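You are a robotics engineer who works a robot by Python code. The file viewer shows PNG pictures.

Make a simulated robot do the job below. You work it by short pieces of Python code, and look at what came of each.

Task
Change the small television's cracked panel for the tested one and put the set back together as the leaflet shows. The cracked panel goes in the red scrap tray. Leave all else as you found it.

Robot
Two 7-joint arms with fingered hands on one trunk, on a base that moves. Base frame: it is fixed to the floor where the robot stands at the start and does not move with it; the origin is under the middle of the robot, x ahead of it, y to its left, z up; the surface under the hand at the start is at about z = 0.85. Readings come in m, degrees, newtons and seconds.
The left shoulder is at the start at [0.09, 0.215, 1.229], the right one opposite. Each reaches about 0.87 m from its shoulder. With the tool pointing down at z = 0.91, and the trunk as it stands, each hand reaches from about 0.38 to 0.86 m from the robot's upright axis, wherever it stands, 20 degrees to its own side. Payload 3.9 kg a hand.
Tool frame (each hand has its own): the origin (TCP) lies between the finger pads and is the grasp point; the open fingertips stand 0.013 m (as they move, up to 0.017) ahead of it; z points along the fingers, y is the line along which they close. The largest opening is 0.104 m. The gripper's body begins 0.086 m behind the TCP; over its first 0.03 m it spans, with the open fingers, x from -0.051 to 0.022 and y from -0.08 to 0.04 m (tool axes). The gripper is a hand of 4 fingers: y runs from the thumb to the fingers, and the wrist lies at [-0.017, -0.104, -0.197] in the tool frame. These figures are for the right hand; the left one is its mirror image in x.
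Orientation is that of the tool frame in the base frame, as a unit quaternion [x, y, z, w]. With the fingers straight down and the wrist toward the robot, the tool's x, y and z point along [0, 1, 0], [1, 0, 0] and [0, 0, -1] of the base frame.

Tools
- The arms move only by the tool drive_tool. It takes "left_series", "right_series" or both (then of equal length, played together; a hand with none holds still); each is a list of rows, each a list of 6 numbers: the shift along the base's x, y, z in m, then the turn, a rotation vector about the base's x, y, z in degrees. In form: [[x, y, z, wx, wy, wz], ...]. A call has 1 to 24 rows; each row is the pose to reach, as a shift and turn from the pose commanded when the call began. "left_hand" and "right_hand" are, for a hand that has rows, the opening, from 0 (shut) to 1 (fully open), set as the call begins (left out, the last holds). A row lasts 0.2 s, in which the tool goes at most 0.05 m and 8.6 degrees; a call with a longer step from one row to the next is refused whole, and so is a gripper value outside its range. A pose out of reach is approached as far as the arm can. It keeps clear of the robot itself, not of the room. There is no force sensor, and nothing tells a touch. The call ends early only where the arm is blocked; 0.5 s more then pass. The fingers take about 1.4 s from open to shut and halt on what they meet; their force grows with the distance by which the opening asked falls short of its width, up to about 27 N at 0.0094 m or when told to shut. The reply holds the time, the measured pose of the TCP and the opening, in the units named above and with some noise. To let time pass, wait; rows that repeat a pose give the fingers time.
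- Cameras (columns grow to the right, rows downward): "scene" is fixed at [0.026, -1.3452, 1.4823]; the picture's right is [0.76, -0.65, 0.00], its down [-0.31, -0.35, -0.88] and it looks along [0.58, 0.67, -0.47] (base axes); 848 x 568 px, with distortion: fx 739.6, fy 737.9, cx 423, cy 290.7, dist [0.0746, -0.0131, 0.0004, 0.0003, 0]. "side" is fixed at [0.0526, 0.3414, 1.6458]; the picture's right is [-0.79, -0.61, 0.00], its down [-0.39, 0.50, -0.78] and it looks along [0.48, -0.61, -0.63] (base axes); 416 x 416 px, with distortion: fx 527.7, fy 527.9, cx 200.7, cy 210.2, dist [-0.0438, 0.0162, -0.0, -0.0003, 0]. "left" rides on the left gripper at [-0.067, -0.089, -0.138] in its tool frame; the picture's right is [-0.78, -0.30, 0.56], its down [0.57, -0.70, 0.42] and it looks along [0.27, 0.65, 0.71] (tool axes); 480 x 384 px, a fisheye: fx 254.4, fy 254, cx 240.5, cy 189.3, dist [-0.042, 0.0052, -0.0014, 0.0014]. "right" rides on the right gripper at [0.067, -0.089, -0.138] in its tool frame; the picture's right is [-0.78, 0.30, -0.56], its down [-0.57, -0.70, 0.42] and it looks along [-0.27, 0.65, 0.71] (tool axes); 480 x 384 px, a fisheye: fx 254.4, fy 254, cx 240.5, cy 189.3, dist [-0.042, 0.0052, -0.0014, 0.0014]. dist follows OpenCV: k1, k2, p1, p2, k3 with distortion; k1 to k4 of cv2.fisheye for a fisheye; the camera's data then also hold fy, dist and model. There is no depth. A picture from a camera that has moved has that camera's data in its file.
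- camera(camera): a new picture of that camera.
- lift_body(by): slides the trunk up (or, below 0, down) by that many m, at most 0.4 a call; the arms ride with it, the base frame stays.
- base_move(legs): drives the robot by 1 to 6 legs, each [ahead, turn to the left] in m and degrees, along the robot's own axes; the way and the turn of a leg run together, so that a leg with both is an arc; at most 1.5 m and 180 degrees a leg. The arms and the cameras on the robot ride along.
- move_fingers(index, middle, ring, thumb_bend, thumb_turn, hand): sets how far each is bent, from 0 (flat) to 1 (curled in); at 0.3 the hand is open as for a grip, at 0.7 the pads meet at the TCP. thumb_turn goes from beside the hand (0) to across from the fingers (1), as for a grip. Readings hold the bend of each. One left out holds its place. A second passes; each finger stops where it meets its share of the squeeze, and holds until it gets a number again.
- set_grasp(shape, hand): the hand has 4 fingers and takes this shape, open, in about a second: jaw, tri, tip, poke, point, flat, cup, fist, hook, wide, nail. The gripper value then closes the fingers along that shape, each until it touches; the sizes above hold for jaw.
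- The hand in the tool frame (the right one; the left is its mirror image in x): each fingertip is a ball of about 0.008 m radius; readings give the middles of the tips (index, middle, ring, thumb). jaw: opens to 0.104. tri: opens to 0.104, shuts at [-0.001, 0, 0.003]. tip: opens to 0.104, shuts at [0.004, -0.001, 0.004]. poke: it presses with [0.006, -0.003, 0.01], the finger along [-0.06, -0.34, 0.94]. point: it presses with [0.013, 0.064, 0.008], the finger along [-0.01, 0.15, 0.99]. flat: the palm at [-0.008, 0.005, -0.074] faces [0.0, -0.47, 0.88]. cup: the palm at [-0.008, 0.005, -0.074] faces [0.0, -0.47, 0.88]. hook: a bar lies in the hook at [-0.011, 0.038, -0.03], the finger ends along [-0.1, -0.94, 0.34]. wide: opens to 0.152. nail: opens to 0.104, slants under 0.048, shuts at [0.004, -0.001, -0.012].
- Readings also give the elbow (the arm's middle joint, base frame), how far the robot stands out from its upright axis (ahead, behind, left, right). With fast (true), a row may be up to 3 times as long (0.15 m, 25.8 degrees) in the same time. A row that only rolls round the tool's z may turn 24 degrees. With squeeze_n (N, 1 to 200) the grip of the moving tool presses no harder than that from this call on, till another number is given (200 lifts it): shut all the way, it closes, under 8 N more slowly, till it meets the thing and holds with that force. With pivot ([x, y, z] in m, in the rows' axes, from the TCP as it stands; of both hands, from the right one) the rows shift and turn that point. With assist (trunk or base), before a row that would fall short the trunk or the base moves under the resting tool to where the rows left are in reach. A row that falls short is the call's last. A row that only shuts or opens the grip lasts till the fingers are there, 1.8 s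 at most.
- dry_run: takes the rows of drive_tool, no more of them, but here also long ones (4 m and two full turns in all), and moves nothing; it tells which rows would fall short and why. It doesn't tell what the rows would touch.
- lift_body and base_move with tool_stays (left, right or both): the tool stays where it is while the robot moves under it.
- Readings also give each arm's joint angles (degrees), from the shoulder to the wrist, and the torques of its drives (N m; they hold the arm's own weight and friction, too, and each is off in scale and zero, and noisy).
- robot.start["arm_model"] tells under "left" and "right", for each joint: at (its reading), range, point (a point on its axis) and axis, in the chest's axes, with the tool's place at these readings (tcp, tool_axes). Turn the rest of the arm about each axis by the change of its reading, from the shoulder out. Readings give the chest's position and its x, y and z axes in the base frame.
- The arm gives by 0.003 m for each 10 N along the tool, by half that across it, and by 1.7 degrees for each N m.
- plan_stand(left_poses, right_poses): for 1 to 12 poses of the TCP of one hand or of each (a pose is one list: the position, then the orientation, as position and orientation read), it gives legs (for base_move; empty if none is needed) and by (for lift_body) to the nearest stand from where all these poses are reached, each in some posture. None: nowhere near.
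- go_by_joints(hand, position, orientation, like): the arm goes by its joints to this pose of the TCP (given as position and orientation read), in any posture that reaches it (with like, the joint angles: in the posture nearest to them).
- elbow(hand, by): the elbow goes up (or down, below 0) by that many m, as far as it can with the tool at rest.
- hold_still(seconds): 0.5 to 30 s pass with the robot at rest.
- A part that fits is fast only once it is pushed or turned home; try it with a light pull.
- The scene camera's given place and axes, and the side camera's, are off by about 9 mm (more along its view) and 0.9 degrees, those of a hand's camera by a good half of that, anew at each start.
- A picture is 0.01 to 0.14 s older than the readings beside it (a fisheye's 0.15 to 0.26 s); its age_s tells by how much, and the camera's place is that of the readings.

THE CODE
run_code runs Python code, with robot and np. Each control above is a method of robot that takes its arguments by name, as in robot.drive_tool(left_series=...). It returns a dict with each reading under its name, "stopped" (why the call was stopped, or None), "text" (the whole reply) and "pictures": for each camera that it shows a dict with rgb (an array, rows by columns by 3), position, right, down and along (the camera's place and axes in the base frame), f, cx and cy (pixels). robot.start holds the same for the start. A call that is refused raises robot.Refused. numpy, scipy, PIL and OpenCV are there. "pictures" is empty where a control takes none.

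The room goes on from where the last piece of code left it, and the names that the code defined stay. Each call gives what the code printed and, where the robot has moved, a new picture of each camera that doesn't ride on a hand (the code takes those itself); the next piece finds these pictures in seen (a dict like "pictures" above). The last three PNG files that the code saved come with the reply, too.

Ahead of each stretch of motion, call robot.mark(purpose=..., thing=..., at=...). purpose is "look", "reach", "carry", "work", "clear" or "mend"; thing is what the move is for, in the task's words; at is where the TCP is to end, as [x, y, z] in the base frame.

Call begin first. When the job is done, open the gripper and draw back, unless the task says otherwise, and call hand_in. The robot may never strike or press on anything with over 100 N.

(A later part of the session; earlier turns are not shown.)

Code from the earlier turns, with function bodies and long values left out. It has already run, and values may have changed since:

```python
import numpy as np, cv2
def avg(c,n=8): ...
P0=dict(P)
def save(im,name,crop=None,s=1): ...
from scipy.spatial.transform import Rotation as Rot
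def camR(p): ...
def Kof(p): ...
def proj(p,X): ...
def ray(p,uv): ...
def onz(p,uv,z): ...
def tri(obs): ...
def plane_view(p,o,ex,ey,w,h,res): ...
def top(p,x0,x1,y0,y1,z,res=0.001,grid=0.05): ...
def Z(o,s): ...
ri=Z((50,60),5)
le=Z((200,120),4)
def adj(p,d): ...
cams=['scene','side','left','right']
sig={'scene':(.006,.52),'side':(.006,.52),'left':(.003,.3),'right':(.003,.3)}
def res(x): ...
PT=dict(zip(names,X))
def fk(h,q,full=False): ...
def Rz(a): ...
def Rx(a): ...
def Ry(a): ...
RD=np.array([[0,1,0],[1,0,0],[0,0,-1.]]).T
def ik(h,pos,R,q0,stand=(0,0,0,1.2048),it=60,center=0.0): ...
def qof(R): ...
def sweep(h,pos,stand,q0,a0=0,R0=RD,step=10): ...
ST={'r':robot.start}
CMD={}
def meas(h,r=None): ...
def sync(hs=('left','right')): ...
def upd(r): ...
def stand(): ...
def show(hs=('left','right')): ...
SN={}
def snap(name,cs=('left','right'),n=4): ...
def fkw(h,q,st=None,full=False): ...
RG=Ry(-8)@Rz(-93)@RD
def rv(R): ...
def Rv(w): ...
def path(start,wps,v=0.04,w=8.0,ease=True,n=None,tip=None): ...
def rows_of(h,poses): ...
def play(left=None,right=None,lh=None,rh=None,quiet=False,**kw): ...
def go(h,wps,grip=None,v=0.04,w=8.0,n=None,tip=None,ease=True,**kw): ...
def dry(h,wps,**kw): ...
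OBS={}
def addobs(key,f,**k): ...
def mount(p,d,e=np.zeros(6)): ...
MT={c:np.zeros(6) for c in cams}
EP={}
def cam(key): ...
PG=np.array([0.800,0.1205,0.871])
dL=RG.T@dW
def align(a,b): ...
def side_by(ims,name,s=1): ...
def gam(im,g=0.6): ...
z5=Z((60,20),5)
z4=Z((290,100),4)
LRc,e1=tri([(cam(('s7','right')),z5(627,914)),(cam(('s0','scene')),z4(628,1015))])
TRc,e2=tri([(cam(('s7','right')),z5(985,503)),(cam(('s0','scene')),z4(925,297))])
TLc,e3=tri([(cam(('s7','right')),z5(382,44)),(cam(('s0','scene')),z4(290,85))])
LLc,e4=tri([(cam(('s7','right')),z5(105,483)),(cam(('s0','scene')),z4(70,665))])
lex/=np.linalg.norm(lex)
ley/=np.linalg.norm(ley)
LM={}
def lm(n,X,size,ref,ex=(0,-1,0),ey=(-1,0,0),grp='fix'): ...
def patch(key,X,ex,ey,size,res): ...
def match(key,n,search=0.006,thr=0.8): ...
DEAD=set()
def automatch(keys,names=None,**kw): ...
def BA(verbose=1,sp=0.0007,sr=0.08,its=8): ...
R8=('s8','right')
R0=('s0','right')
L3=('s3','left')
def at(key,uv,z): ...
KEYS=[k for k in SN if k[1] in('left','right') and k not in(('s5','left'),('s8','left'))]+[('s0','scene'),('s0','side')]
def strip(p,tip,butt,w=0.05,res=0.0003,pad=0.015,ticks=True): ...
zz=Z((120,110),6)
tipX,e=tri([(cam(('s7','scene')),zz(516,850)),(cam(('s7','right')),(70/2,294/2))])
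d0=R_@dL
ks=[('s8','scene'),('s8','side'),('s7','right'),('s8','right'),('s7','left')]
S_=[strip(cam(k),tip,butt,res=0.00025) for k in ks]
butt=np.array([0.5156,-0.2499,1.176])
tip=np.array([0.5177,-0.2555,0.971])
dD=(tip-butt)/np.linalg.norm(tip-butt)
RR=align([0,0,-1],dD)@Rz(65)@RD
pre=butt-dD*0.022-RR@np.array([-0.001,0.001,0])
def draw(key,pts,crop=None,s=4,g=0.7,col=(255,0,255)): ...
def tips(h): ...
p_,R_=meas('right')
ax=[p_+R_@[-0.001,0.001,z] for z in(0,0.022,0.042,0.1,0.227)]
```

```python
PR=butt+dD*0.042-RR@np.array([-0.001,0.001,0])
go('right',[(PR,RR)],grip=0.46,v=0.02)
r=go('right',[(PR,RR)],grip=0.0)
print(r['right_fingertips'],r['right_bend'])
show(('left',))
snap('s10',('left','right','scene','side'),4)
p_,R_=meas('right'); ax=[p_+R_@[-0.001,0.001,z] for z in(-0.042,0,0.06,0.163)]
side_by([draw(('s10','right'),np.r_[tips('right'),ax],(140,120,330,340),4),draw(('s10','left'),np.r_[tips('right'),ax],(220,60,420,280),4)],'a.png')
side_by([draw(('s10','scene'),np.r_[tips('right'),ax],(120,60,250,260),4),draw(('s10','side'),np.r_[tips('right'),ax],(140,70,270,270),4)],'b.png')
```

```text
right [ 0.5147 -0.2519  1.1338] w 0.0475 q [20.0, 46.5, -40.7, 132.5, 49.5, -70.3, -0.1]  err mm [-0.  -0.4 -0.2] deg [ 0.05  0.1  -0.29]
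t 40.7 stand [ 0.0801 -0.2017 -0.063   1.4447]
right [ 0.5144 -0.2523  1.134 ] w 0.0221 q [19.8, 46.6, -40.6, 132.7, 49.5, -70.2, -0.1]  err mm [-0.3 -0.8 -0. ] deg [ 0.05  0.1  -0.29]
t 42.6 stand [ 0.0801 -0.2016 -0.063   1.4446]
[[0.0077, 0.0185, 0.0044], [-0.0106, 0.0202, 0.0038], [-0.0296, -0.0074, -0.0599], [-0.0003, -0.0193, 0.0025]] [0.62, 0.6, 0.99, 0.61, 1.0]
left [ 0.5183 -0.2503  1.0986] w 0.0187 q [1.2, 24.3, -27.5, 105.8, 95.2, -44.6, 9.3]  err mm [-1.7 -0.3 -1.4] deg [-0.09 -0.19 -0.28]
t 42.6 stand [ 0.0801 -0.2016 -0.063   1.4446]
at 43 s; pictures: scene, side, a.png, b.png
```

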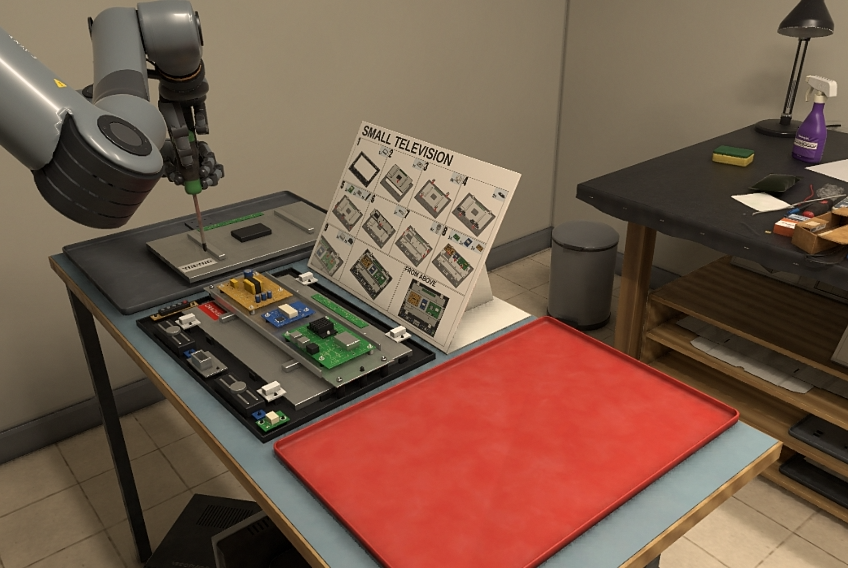

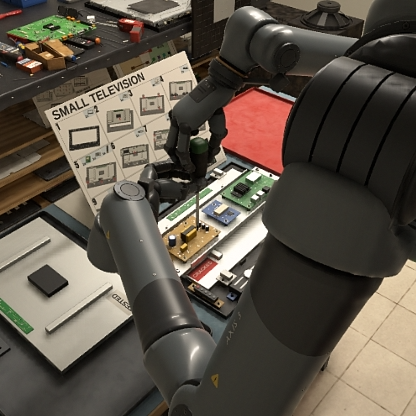

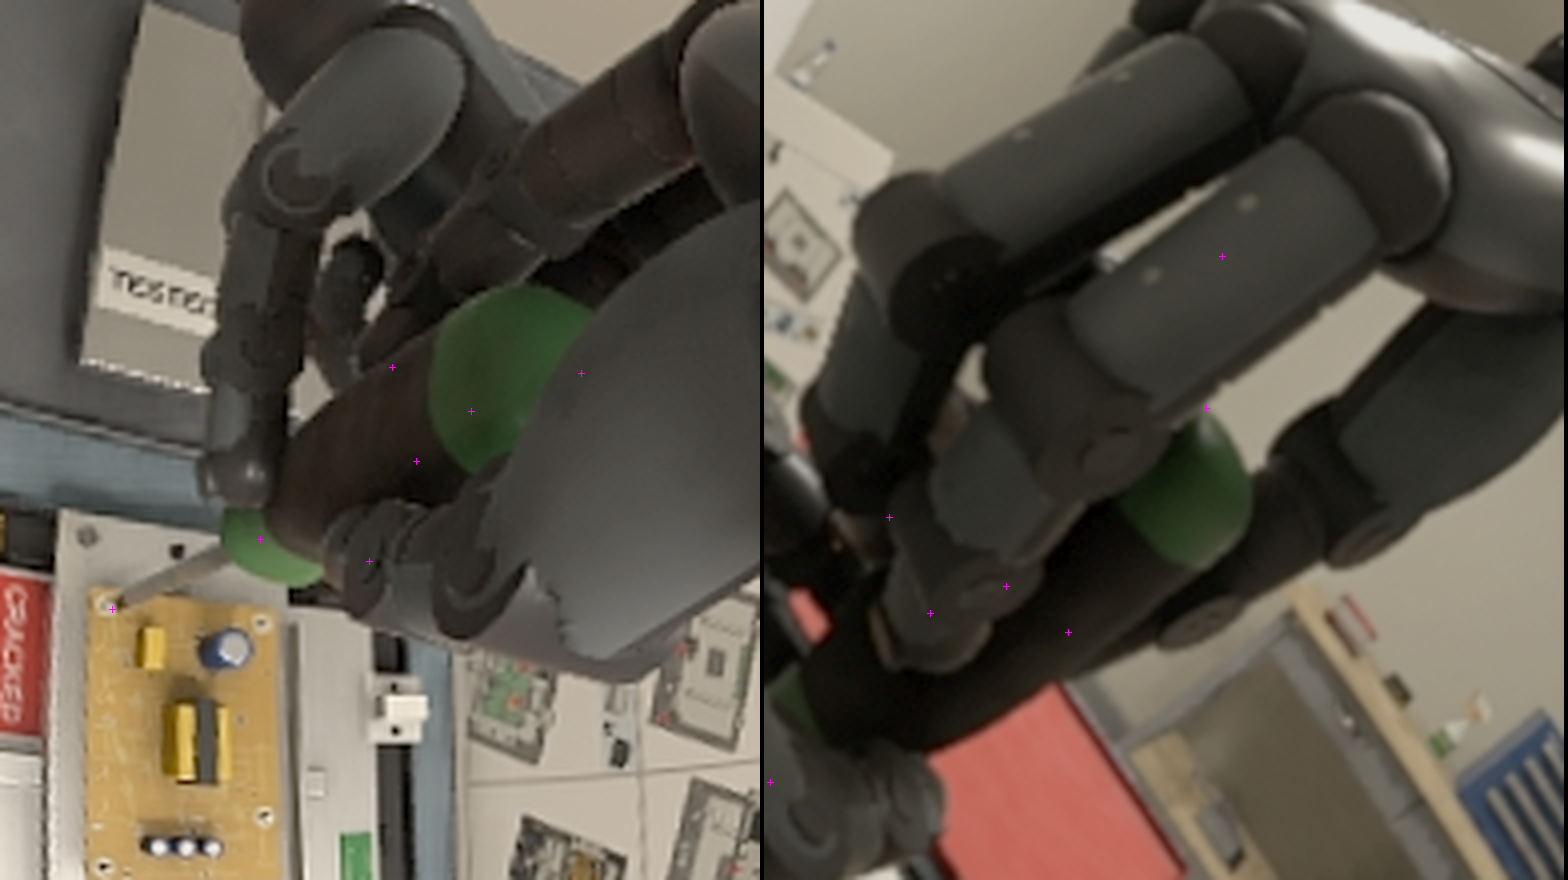

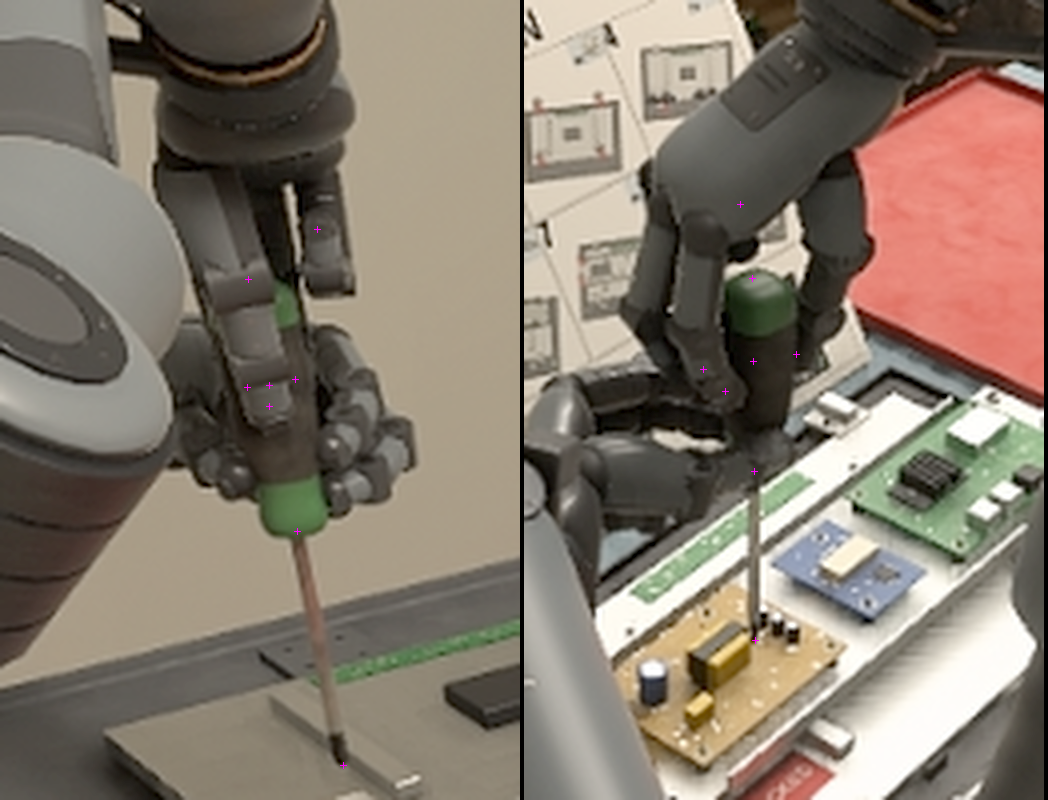

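```python
def camtool(h):
    ks=[k for k in SN if k[1]==h]; T=[];Rs=[]
    for k in ks:
        t,R=meas(h,SN[k]['rd']); q=mount(SN[k],MT[h]); T.append(R.T@(q['position']-t)); Rs.append(R.T@camR(q))
    return np.mean(T,0),Rot.from_matrix(Rs).mean().as_matrix()
CT={h:camtool(h) for h in('left','right')}; print(CT)
def vcam(h,p,R):
    q=dict(P0[h]); q['position']=p+R@CT[h][0]; q['right'],q['down'],q['along']=(R@CT[h][1]).T; return q
def hand_spheres(h,p,R,op=0.03):
    sx=1 if h=='right' else -1; o=op/2+0.008
    S=[(0.01,o,0.003,.01),(-0.011,o,0.003,.01),(0,-o,0.003,.01),(0.01,o+0.022,-0.03,.013),(-0.011,o+0.022,-0.03,.013),(-0.035,0.03,-0.035,.016),(-0.03,0,-0.05,.012),(0,-o-0.015,-0.035,.015),(0,-0.04,-0.075,.025),
       (0.005,0.025,-0.08,.022),(-0.03,0.025,-0.08,.022),(-0.013,-0.015,-0.105,.036),(-0.017,-0.05,-0.13,.036),(-0.017,-0.075,-0.16,.04),(-0.017,-0.104,-0.197,.05),(0.07,-0.096,-0.146,.022),(0.035,-0.075,-0.14,.012)]
    S=np.array(S); S[:,0]*=sx; return p+S[:,:3]@R.T,S[:,3]
def arm_spheres(h,q,st):
    p,R,pts=fkw(h,q,st,True); u=np.linspace(0,1,7)[:,None]
    return np.r_[pts[3]+(pts[5]-pts[3])*u,pts[1]+(pts[3]-pts[1])*u],np.r_[np.full(7,.05),np.full(7,.06)]
def env_clear(Pn,rad):
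    c=Pn[:,2]-rad-np.where((Pn[:,1]<-0.19)&(Pn[:,0]>0.52)&(Pn[:,0]<0.63)&(Pn[:,1]>-0.62),0.915,0.885); c=np.where(Pn[:,0]+rad<0.34,1,c)
    nl=np.cross(ley,lex); dl=(Pn-LLc)@nl; a=(Pn-TLc)@lex; b=(Pn-TLc)@ley
    out=np.hypot(np.maximum(0,np.maximum(-a,a-0.42)),np.maximum(0,-b)); cl=np.hypot(np.maximum(dl,0),out)-rad
    return min(c.min(),cl.min())
def drv_clear(Pn,rad,S):
    rr=np.hypot(Pn[:,0]-S[0],Pn[:,1]-S[1]); z=Pn[:,2]
    return min((np.hypot(np.maximum(rr-R_,0),np.maximum(z0_-z,0))-rad).min() for R_,z0_ in((0.016,0.85),(0.07,1.03),(0.16,1.14)))
def view_search(h,T,screws,dists=(0.17,),els=(25,35),azs=range(0,360,15),pix=((420,200),(400,290),(330,330),(380,120)),st=None,q0=None,R0=None,need=0.025,nb=6):
    st=st or stand(); q0=q0 or ST['r'][h+'_joint angles']; R0=CMD[h][1] if R0 is None else R0; cand=[]
    for px in pix:
        vt=ray(vcam(h,np.zeros(3),np.eye(3)),px)[0]
        for D_ in dists:
          for el in els:
            for az in azs:
                v=-np.array([np.cos(np.radians(el))*np.cos(np.radians(az)),np.cos(np.radians(el))*np.sin(np.radians(az)),np.sin(np.radians(el))])
                for ro in range(0,360,15):
                    R=Rv(v*ro)@align(vt,v); p=T-v*D_-R@CT[h][0]; Pn,rad=hand_spheres(h,p,R)
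                    c=min([env_clear(Pn,rad)]+[drv_clear(Pn,rad,S) for S in screws])
                    if c>need: cand.append((np.linalg.norm(rv(R@R0.T)),c,px,D_,el,az,p,R))
    cand.sort(key=lambda x:x[0]); out=[]
    for c in cand[:150]:
        q,e=ik(h,c[6],c[7],q0,st,center=0.1,it=60)
        if e<1e-3:
            Pn,rad=arm_spheres(h,q,st); cc=min([env_clear(Pn,rad)]+[drv_clear(Pn,rad,S) for S in screws])
            if cc>need: out.append(c+(q,)); print(round(c[0]),round(c[1],3),round(cc,3),c[2:6],np.round(c[6],3),np.round(q))
            if len(out)>=nb: break
    return out
VS=view_search('left',(PT['sLN']+PT['sLF'])/2,[PT['sLN'],PT['sLF']],azs=range(45,181,15),nb=10)
```

```text
{'left': (array([-0.06219184, -0.09002178, -0.13565155]), array([[-0.77604139,  0.57559232,  0.25778526],
       [-0.30178476, -0.69781244,  0.64960277],
       [ 0.55379213,  0.42632297,  0.71523633]])), 'right': (array([ 0.06476806, -0.09272742, -0.13576651]), array([[-0.7770325 , -0.56773247, -0.27184617],
       [ 0.28608981, -0.70321686,  0.65087531],
       [-0.56068986,  0.42797885,  0.70884483]]))}
at 43 s; pictures: none, as the robot has not moved
```

```python
VS=view_search('left',PT['sLN'],[PT['sLN']],dists=(0.18,0.21),els=(25,35),azs=range(45,181,15),nb=10,need=0.018)
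```

```text
29 0.022 0.022 ((330, 330), 0.21, 35, 90) [ 0.62  -0.178  0.934] [ 30.   8.  -3.  29. 111. -69. -67.]
35 0.023 0.023 ((330, 330), 0.21, 35, 105) [ 0.607 -0.158  0.936] [  8.   8.  -4.  61. 111. -53. -60.]
43 0.034 0.034 ((330, 330), 0.21, 35, 105) [ 0.602 -0.172  0.953] [ 12.   9.  -5.  59. 112. -61. -71.]
44 0.025 0.024 ((330, 330), 0.21, 35, 120) [ 0.591 -0.144  0.939] [ -5.   4.  -3.  76. 112. -42. -64.]
50 0.019 0.019 ((330, 330), 0.18, 35, 120) [ 0.6   -0.181  0.939] [  3.   3.  -3.  66. 113. -50. -78.]
50 0.029 0.036 ((330, 330), 0.21, 35, 120) [ 0.588 -0.159  0.956] [ -2.   6.  -4.  75. 112. -49. -73.]
54 0.032 0.059 ((400, 290), 0.21, 35, 90) [ 0.642 -0.166  0.943] [ 23.  11.  -8.  49. 107. -61. -79.]
55 0.031 0.058 ((400, 290), 0.21, 35, 105) [ 0.626 -0.138  0.941] [  6.  12.  -8.  72. 106. -45. -72.]
56 0.027 0.027 ((330, 330), 0.21, 35, 135) [ 0.572 -0.136  0.944] [-15.  -3.  -0.  85. 114. -35. -74.]
59 0.023 0.023 ((330, 330), 0.18, 35, 135) [ 0.589 -0.169  0.943] [ -8.  -2.  -1.  77. 114. -41. -86.]
at 43 s; pictures: none, as the robot has not moved
```

```python
HAND_L=(CMD['left'][0].copy(),CMD['left'][1].copy()); HAND_R=(CMD['right'][0].copy(),CMD['right'][1].copy())
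VL=(VS[2][6],VS[2][7])
robot.mark(purpose='clear',thing='screwdriver',at=VL[0].tolist())
pl,Rl=CMD['left']
go('left',[(pl,Rl)],grip=0.45)
back=pl-Rl[:,2]*0.06
go('left',[(back,Rl),(back+[0.045,0.02,-0.05],Rl),VL],v=0.035)
print(ST['r']['right_fingertips'],ST['r']['right_width'])
snap('s11',('left','right','scene','side'),4)
p_,R_=meas('right'); ax=[p_+R_@[-0.001,0.001,z] for z in(-0.042,0.163)]
side_by([strip(cam(('s11',c)),ax[1],ax[0],res=0.00025)[0] for c in cams],'a.png')
save(SN['s11','left']['rgb'],'b.png',None,2.5)
```

```text
left [ 0.5185 -0.2497  1.0988] w 0.0455 q [1.2, 24.4, -27.4, 105.8, 95.4, -44.7, 9.3]  err mm [-1.5  0.3 -1.2] deg [-0.09 -0.19 -0.28]
t 44.0 stand [ 0.0801 -0.2016 -0.063   1.4446]
left [ 0.6003 -0.1742  0.951 ] w 0.0461 q [12.5, 10.2, -7.0, 57.4, 115.1, -60.6, -72.4]  err mm [-1.6 -1.9 -2. ] deg [-0.04 -0.14 -0.39]
t 46.7 stand [ 0.0809 -0.2005 -0.063   1.4448]
[[0.0077, 0.0185, 0.0044], [-0.0106, 0.0202, 0.0038], [-0.0301, -0.0035, -0.0645], [-0.0006, -0.0203, 0.0023]] 0.0223
at 47 s; pictures: scene, side, a.png, b.png
```

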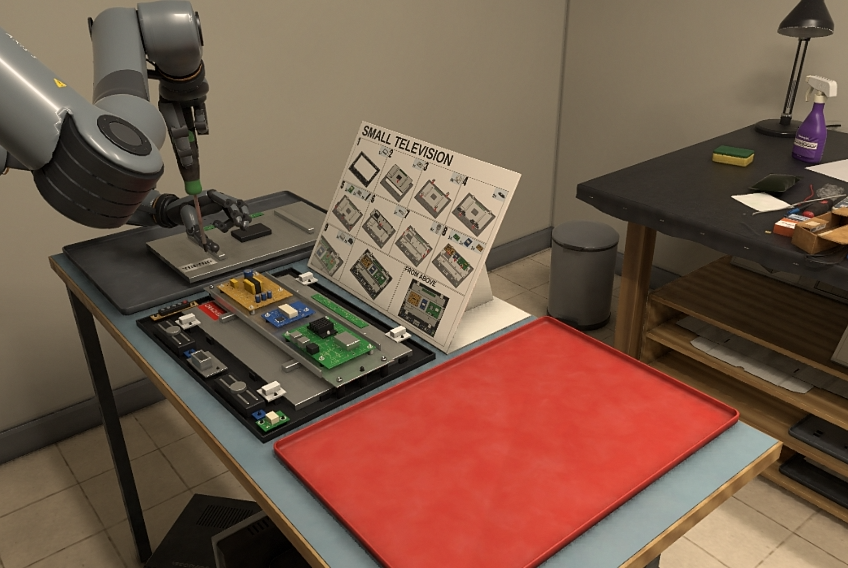

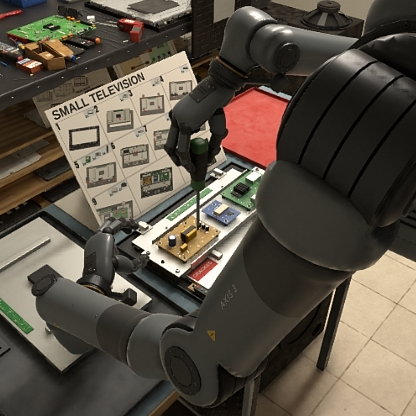

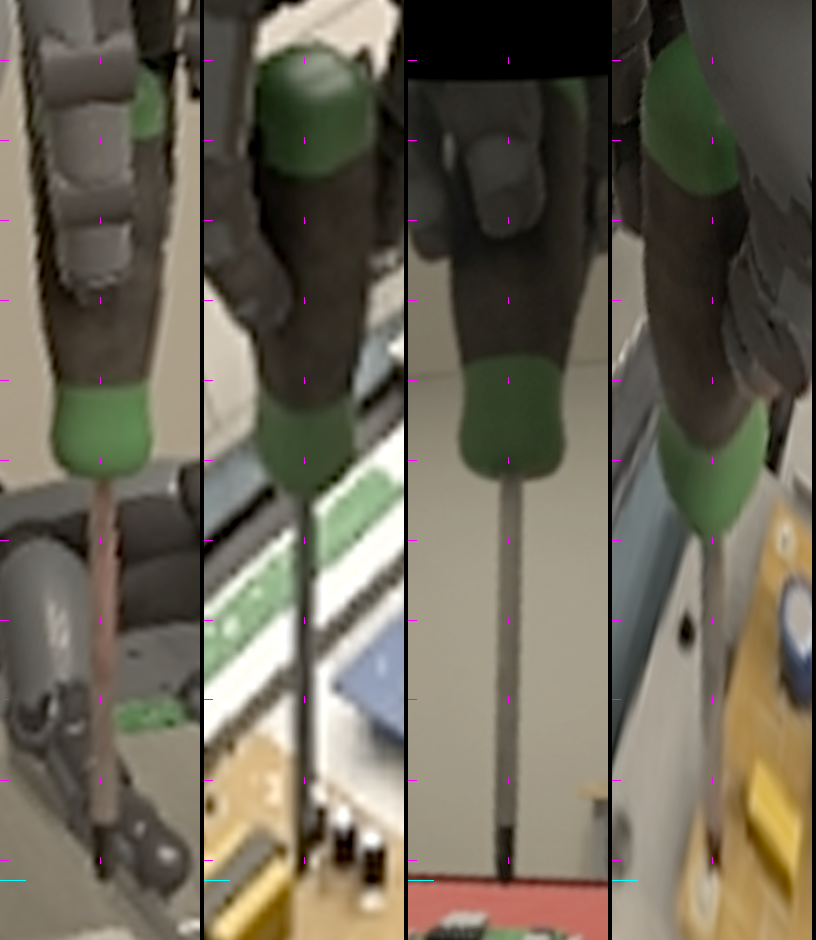

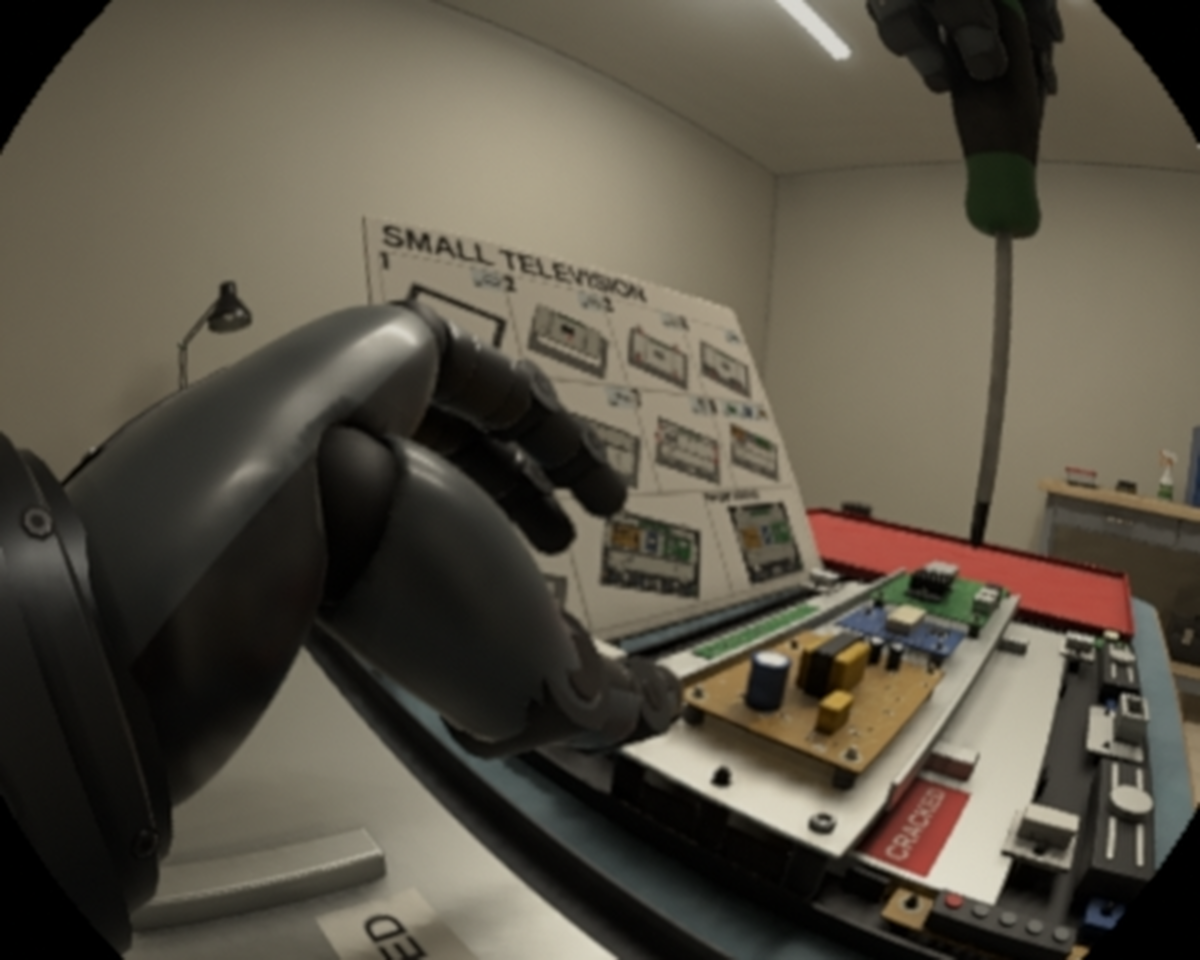

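```python
snap('s11',('left','right'),12)
automatch([('s9','right'),('s11','right'),('s11','left')],search=0.004)
def around(key,X,hw=14,s=12,pts=None,g=0.8):
    p=cam(key) if isinstance(key,tuple) else key
    u=np.round(proj(p,X)[0]).astype(int); hh,ww=p['rgb'].shape[:2]
    u=np.clip(u,hw,[ww-hw-1,hh-hw-1]); crop=(u[0]-hw,u[1]-hw,u[0]+hw+1,u[1]+hw+1)
    return draw(p,[X] if pts is None else pts,crop,s,g),Z(crop[:2],s)
ER=BA(1)
p_,R_=meas('right'); tp=p_+R_@[-0.001,0.001,0.163]
V=[around(('s11','left'),PT['sLN']),around(('s11','left'),PT['pinL']),around(('s11','left'),tp)]
side_by([v[0] for v in V],'a.png')
V2=[around(('s11','right'),PT['sLN']),around(('s11','right'),PT['pinL']),around(('s11','right'),PT['sLF']),around(('s11','right'),tp)]
side_by([v[0] for v in V2],'b.png')
save(gam(SN['s11','left']['rgb'],0.5),'c.png',(230,250,480,384),5)
```

```text
('s9', 'right') 15; ('s11', 'right') 14; ('s11', 'left') 5; 
scene [-1.1  0.   0.8] [0.39 1.09 1.55] +- [1.3 1.4 1.3] [0.06 0.05 0.05]
side [1.7 8.2 1.7] [-0.1   0.3  -0.27] +- [1.9 1.8 1.2] [0.08 0.09 0.06]
left [-2.4  4.7  2.3] [0.2  0.35 0.16] +- [0.5 0.6 0.6] [0.05 0.05 0.06]
right [0.1 5.2 1.4] [0.04 0.46 0.36] +- [0.7 0.6 0.6] [0.06 0.06 0.05]
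at 47 s; pictures: a.png, b.png, c.png
```

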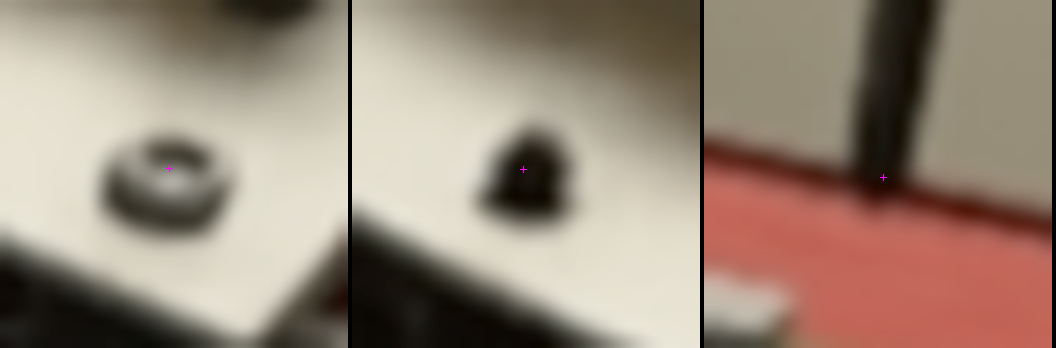

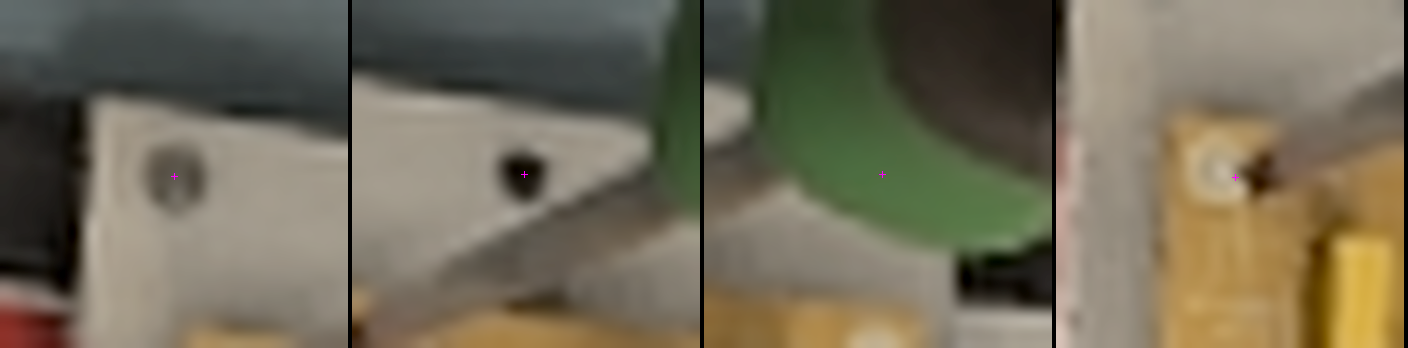

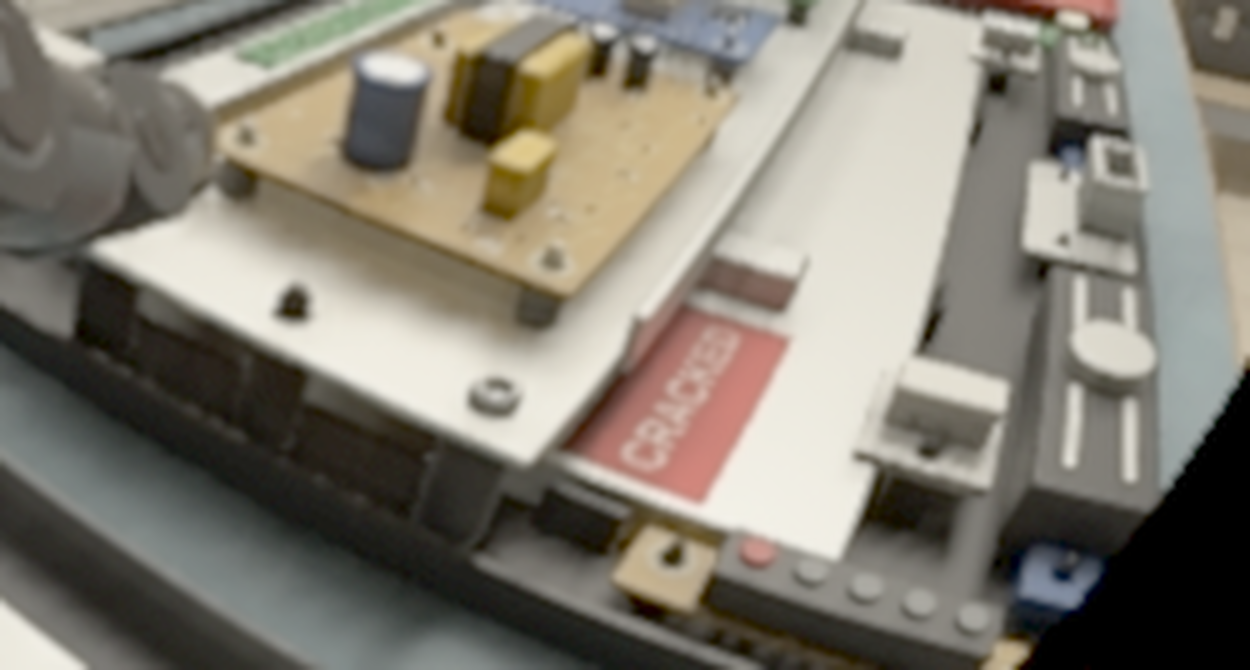

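```python
TIP=np.array([-0.001,0.001,0.164])
def dpose(X,a):
    R=Rz(a)@RD; return (np.array(X,float)-R@TIP,R)
S1=PT['sLN'].copy(); print(S1)
hov=S1+[0,0,0.006]
for a0 in(-40,-70):
    wp=[dpose(hov+[0,0,0.03],10),dpose(hov,a0)]+[dpose(hov,a) for a in range(a0+20,271,20)]
    dry('right',wp); print()
```

```text
[ 0.53500377 -0.21383411  0.8819826 ]
every row is in reach
right fingertips at the last pose, as now bent (base frame): [[0.541, -0.232, 1.048], [0.522, -0.231, 1.048], [0.507, -0.204, 1.117], [0.54, -0.193, 1.05]]

every row is in reach
right fingertips at the last pose, as now bent (base frame): [[0.544, -0.231, 1.048], [0.525, -0.233, 1.048], [0.506, -0.209, 1.117], [0.536, -0.193, 1.05]]
at 47 s; pictures: scene, side
```

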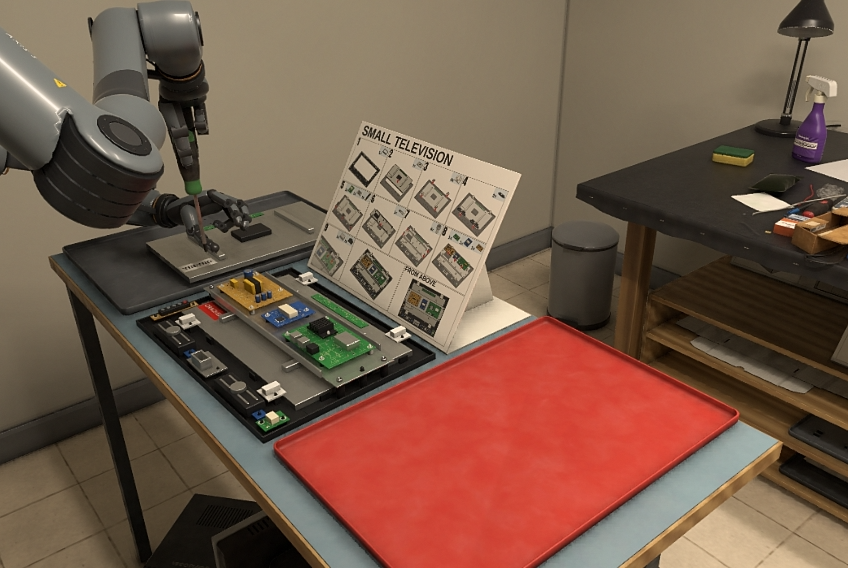

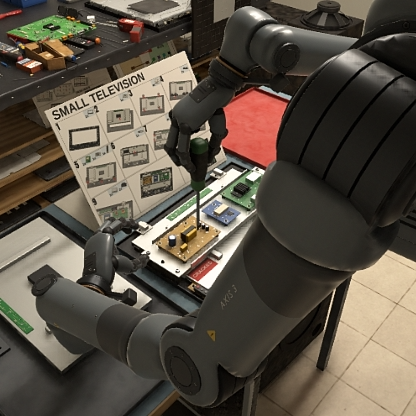

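```python
A0=-45
robot.mark(purpose='reach',thing='chassis screw, near left',at=dpose(S1,A0)[0].tolist())
go('right',[dpose(S1+[0,0,0.04],A0+25),dpose(S1+[0,0,0.006],A0)],v=0.02,tip=TIP)
def tipw(cmd=False):
    p,R=CMD['right'] if cmd else meas('right'); return p+R@TIP
def look(name,S,cs=('left','right','scene','side'),n=6,f='a.png',hw=14,s=12):
    snap(name,cs,n); t=tipw(); V=[around((name,c),S,hw,s,pts=[S,t]) for c in cs]; side_by([v[0] for v in V],f)
    print('tip meas',np.round(t,4),'cmd',np.round(tipw(True),4)); return [v[1] for v in V]
ZZ=look('h1',S1)
```

```text
right [ 0.5346 -0.212   1.0522] w 0.0216 q [12.8, 1.7, -53.6, 97.0, -26.8, -108.3, 93.6]  err mm [-0.4  0.4  0.2] deg [-0.06 -0.15  0.03]
t 50.2 stand [ 0.0811 -0.2005 -0.063   1.445 ]
tip meas [ 0.535  -0.2136  0.8882] cmd [ 0.535  -0.2138  0.888 ]
at 50 s; pictures: scene, side, a.png
```

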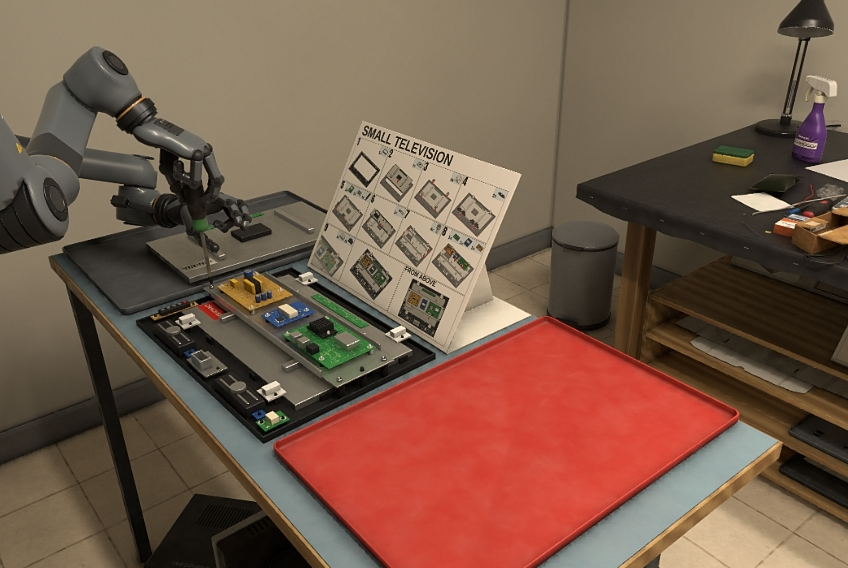

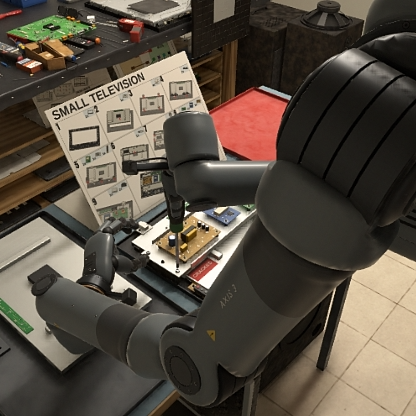

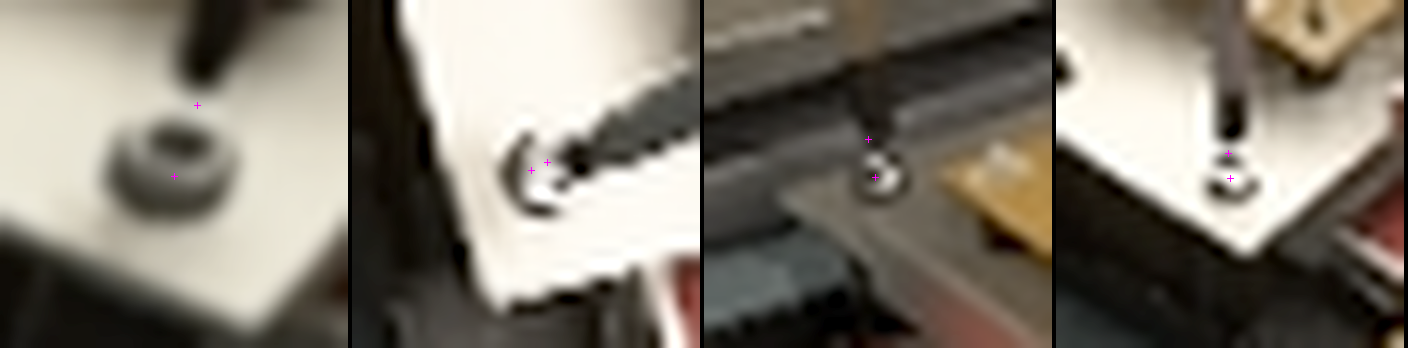

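```python
E1=S1+[0.0005,0.0002,0]
robot.mark(purpose='work',thing='chassis screw, near left',at=dpose(S1,A0)[0].tolist())
tq0=np.array(ST['r']['right_joint torques'])
go('right',[dpose(E1+[0,0,0.002],A0),dpose(E1+[0,0,-0.003],A0)],v=0.003,ease=False)
print(np.array(ST['r']['right_joint torques'])-tq0)
ZZ=look('h2',S1)
```

```text
right [ 0.5353 -0.2114  1.0461] w 0.0216 q [12.5, 1.8, -53.7, 96.2, -26.8, -107.2, 94.1]  err mm [-0.2  0.8  3.1] deg [-0.12 -0.3   0.13]
t 51.4 stand [ 0.079  -0.2016 -0.063   1.4452]
[-2.63  1.35 -0.55 -2.2   0.8  -0.01 -0.02]
tip meas [ 0.5362 -0.2132  0.8821] cmd [ 0.5355 -0.2136  0.879 ]
at 51 s; pictures: scene, side, a.png
```

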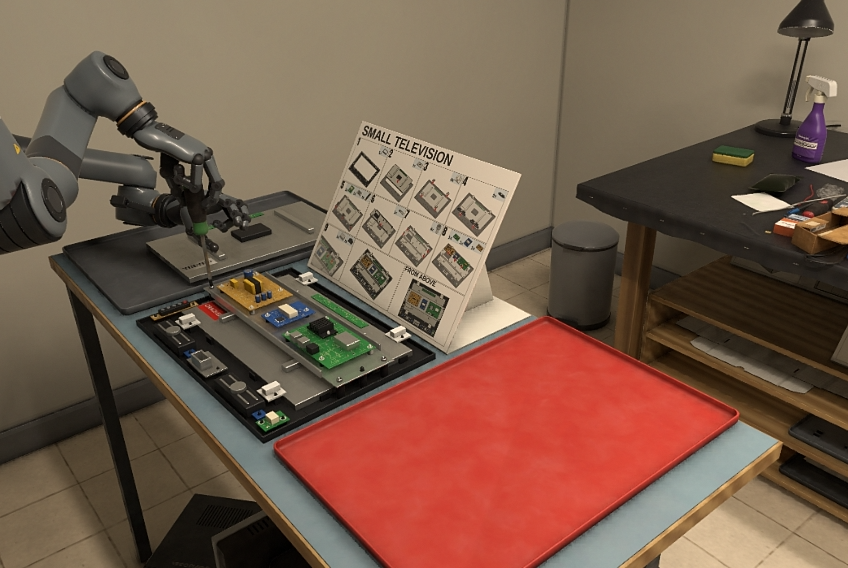

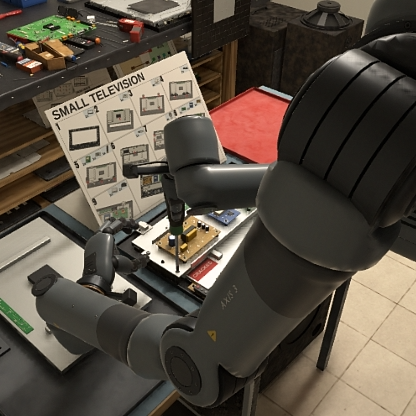

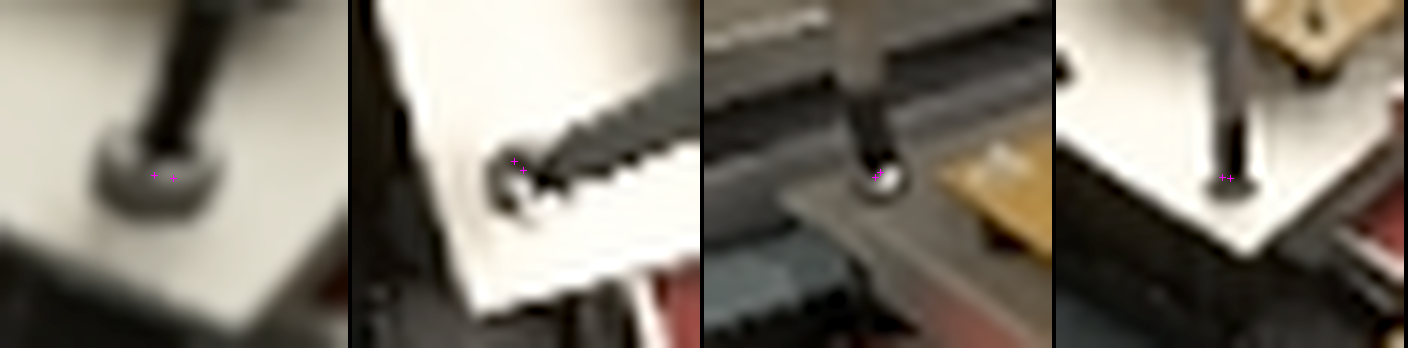

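```python
def roll(X0,X1,a0,a1,step=12,ease=True,**kw):
    n=max(1,int(np.ceil(abs(a1-a0)/step))+(1 if ease and abs(a1-a0)>2*step else 0)); sp=np.ones(n)
    if ease and n>2: sp[0]=sp[-1]=0.5
    u=np.cumsum(sp)/sp.sum(); X0=np.array(X0);X1=np.array(X1)
    return [dpose(X0+(X1-X0)*f,a0+(a1-a0)*f) for f in u]
def tq(h='right'): return np.array(ST['r'][h+'_joint torques'])
X=E1+[0,0,-0.003]
try: r=play(right=roll(X,X,A0,A0+90,10))
except robot.Refused as ex: print(ex); r=play(right=roll(X,X,A0,A0+90,10),fast=True)
print(tq(),r['right_fingertips'])
ZZ=look('h3',S1)
```

```text
right [ 0.5337 -0.2135  1.0442] w 0.0217 q [20.7, 39.8, -57.3, 119.2, 22.5, -59.3, 26.2]  err mm [-0.4  0.1  1.2] deg [-0.3  -0.12 -0.03]
t 53.8 stand [ 0.0795 -0.2018 -0.063   1.4451]
[ 8.44  2.33  4.92  4.16 -0.6   0.49  0.01] [[0.0077, 0.0185, 0.0044], [-0.0109, 0.02, 0.003], [-0.0301, -0.0035, -0.0645], [-0.0007, -0.0192, 0.0025]]
tip meas [ 0.5355 -0.2144  0.8802] cmd [ 0.5355 -0.2136  0.879 ]
at 54 s; pictures: scene, side, a.png
```

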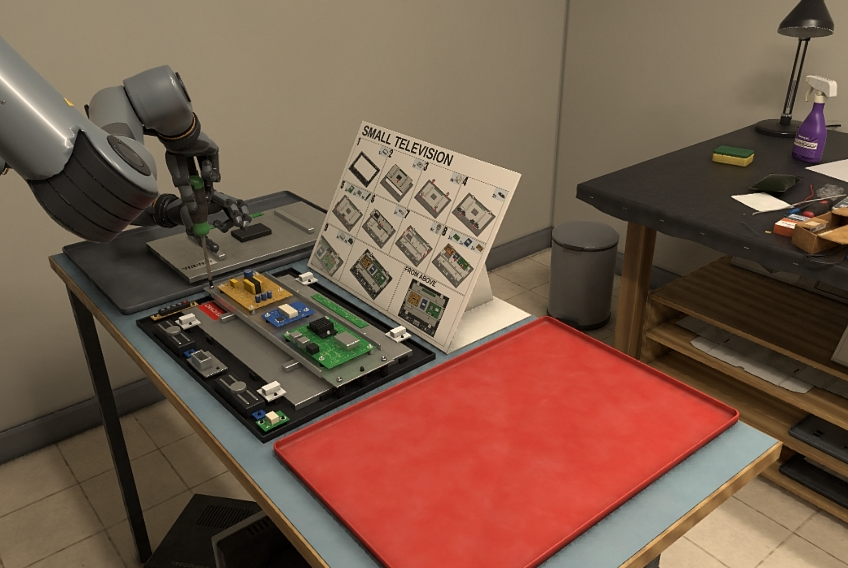

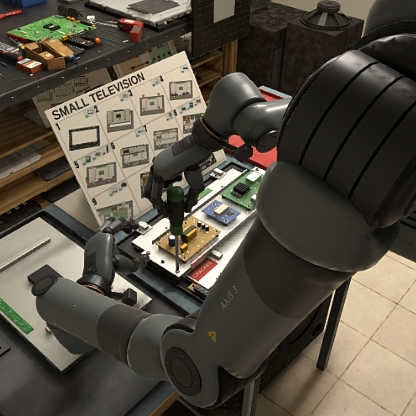

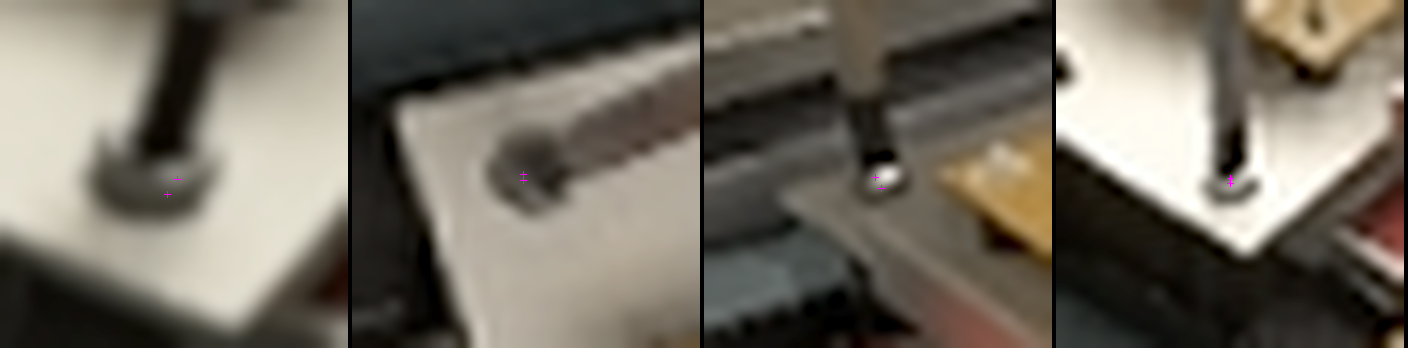

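```python
r=play(right=roll(X,X,A0+90,A0+270,12))
print(tq(),r['right_fingertips'])
ZZ=look('h4',S1)
def cmp(names,c,X,ref=None,hw=14,s=10,f='b.png',g=0.8,ret=False):
    u=np.round(proj(cam((ref or names[0],c)),X)[0]).astype(int); crop=(u[0]-hw,u[1]-hw,u[0]+hw+1,u[1]+hw+1)
    ims=[draw((n,c),[],crop,s,g) for n in names]
    for im in ims:
        for y in range(0,im.shape[0],5*s): im[y,:12]=(255,0,255); im[y,-12:]=(255,0,255)
    if ret: return np.concatenate(ims,1)
    side_by(ims,f)
cmp(['s11','h1','h2','h3','h4'],'left',S1)
```

```text
right [ 0.5385 -0.2141  1.0462] w 0.022 q [73.2, 17.8, -87.5, 79.3, 96.2, -103.6, -147.6]  err mm [ 1.6 -0.5  3.2] deg [-0.13 -0.32 -0.18]
t 57.4 stand [ 0.0791 -0.2017 -0.063   1.4451]
[14.08  2.45  5.44 -0.11 -0.26  0.11  0.02] [[0.007, 0.0178, 0.0027], [-0.0109, 0.02, 0.003], [-0.0301, -0.0035, -0.0645], [-0.0013, -0.0194, 0.0017]]
tip meas [ 0.538  -0.2145  0.8822] cmd [ 0.5355 -0.2136  0.879 ]
at 57 s; pictures: scene, side, a.png, b.png
```

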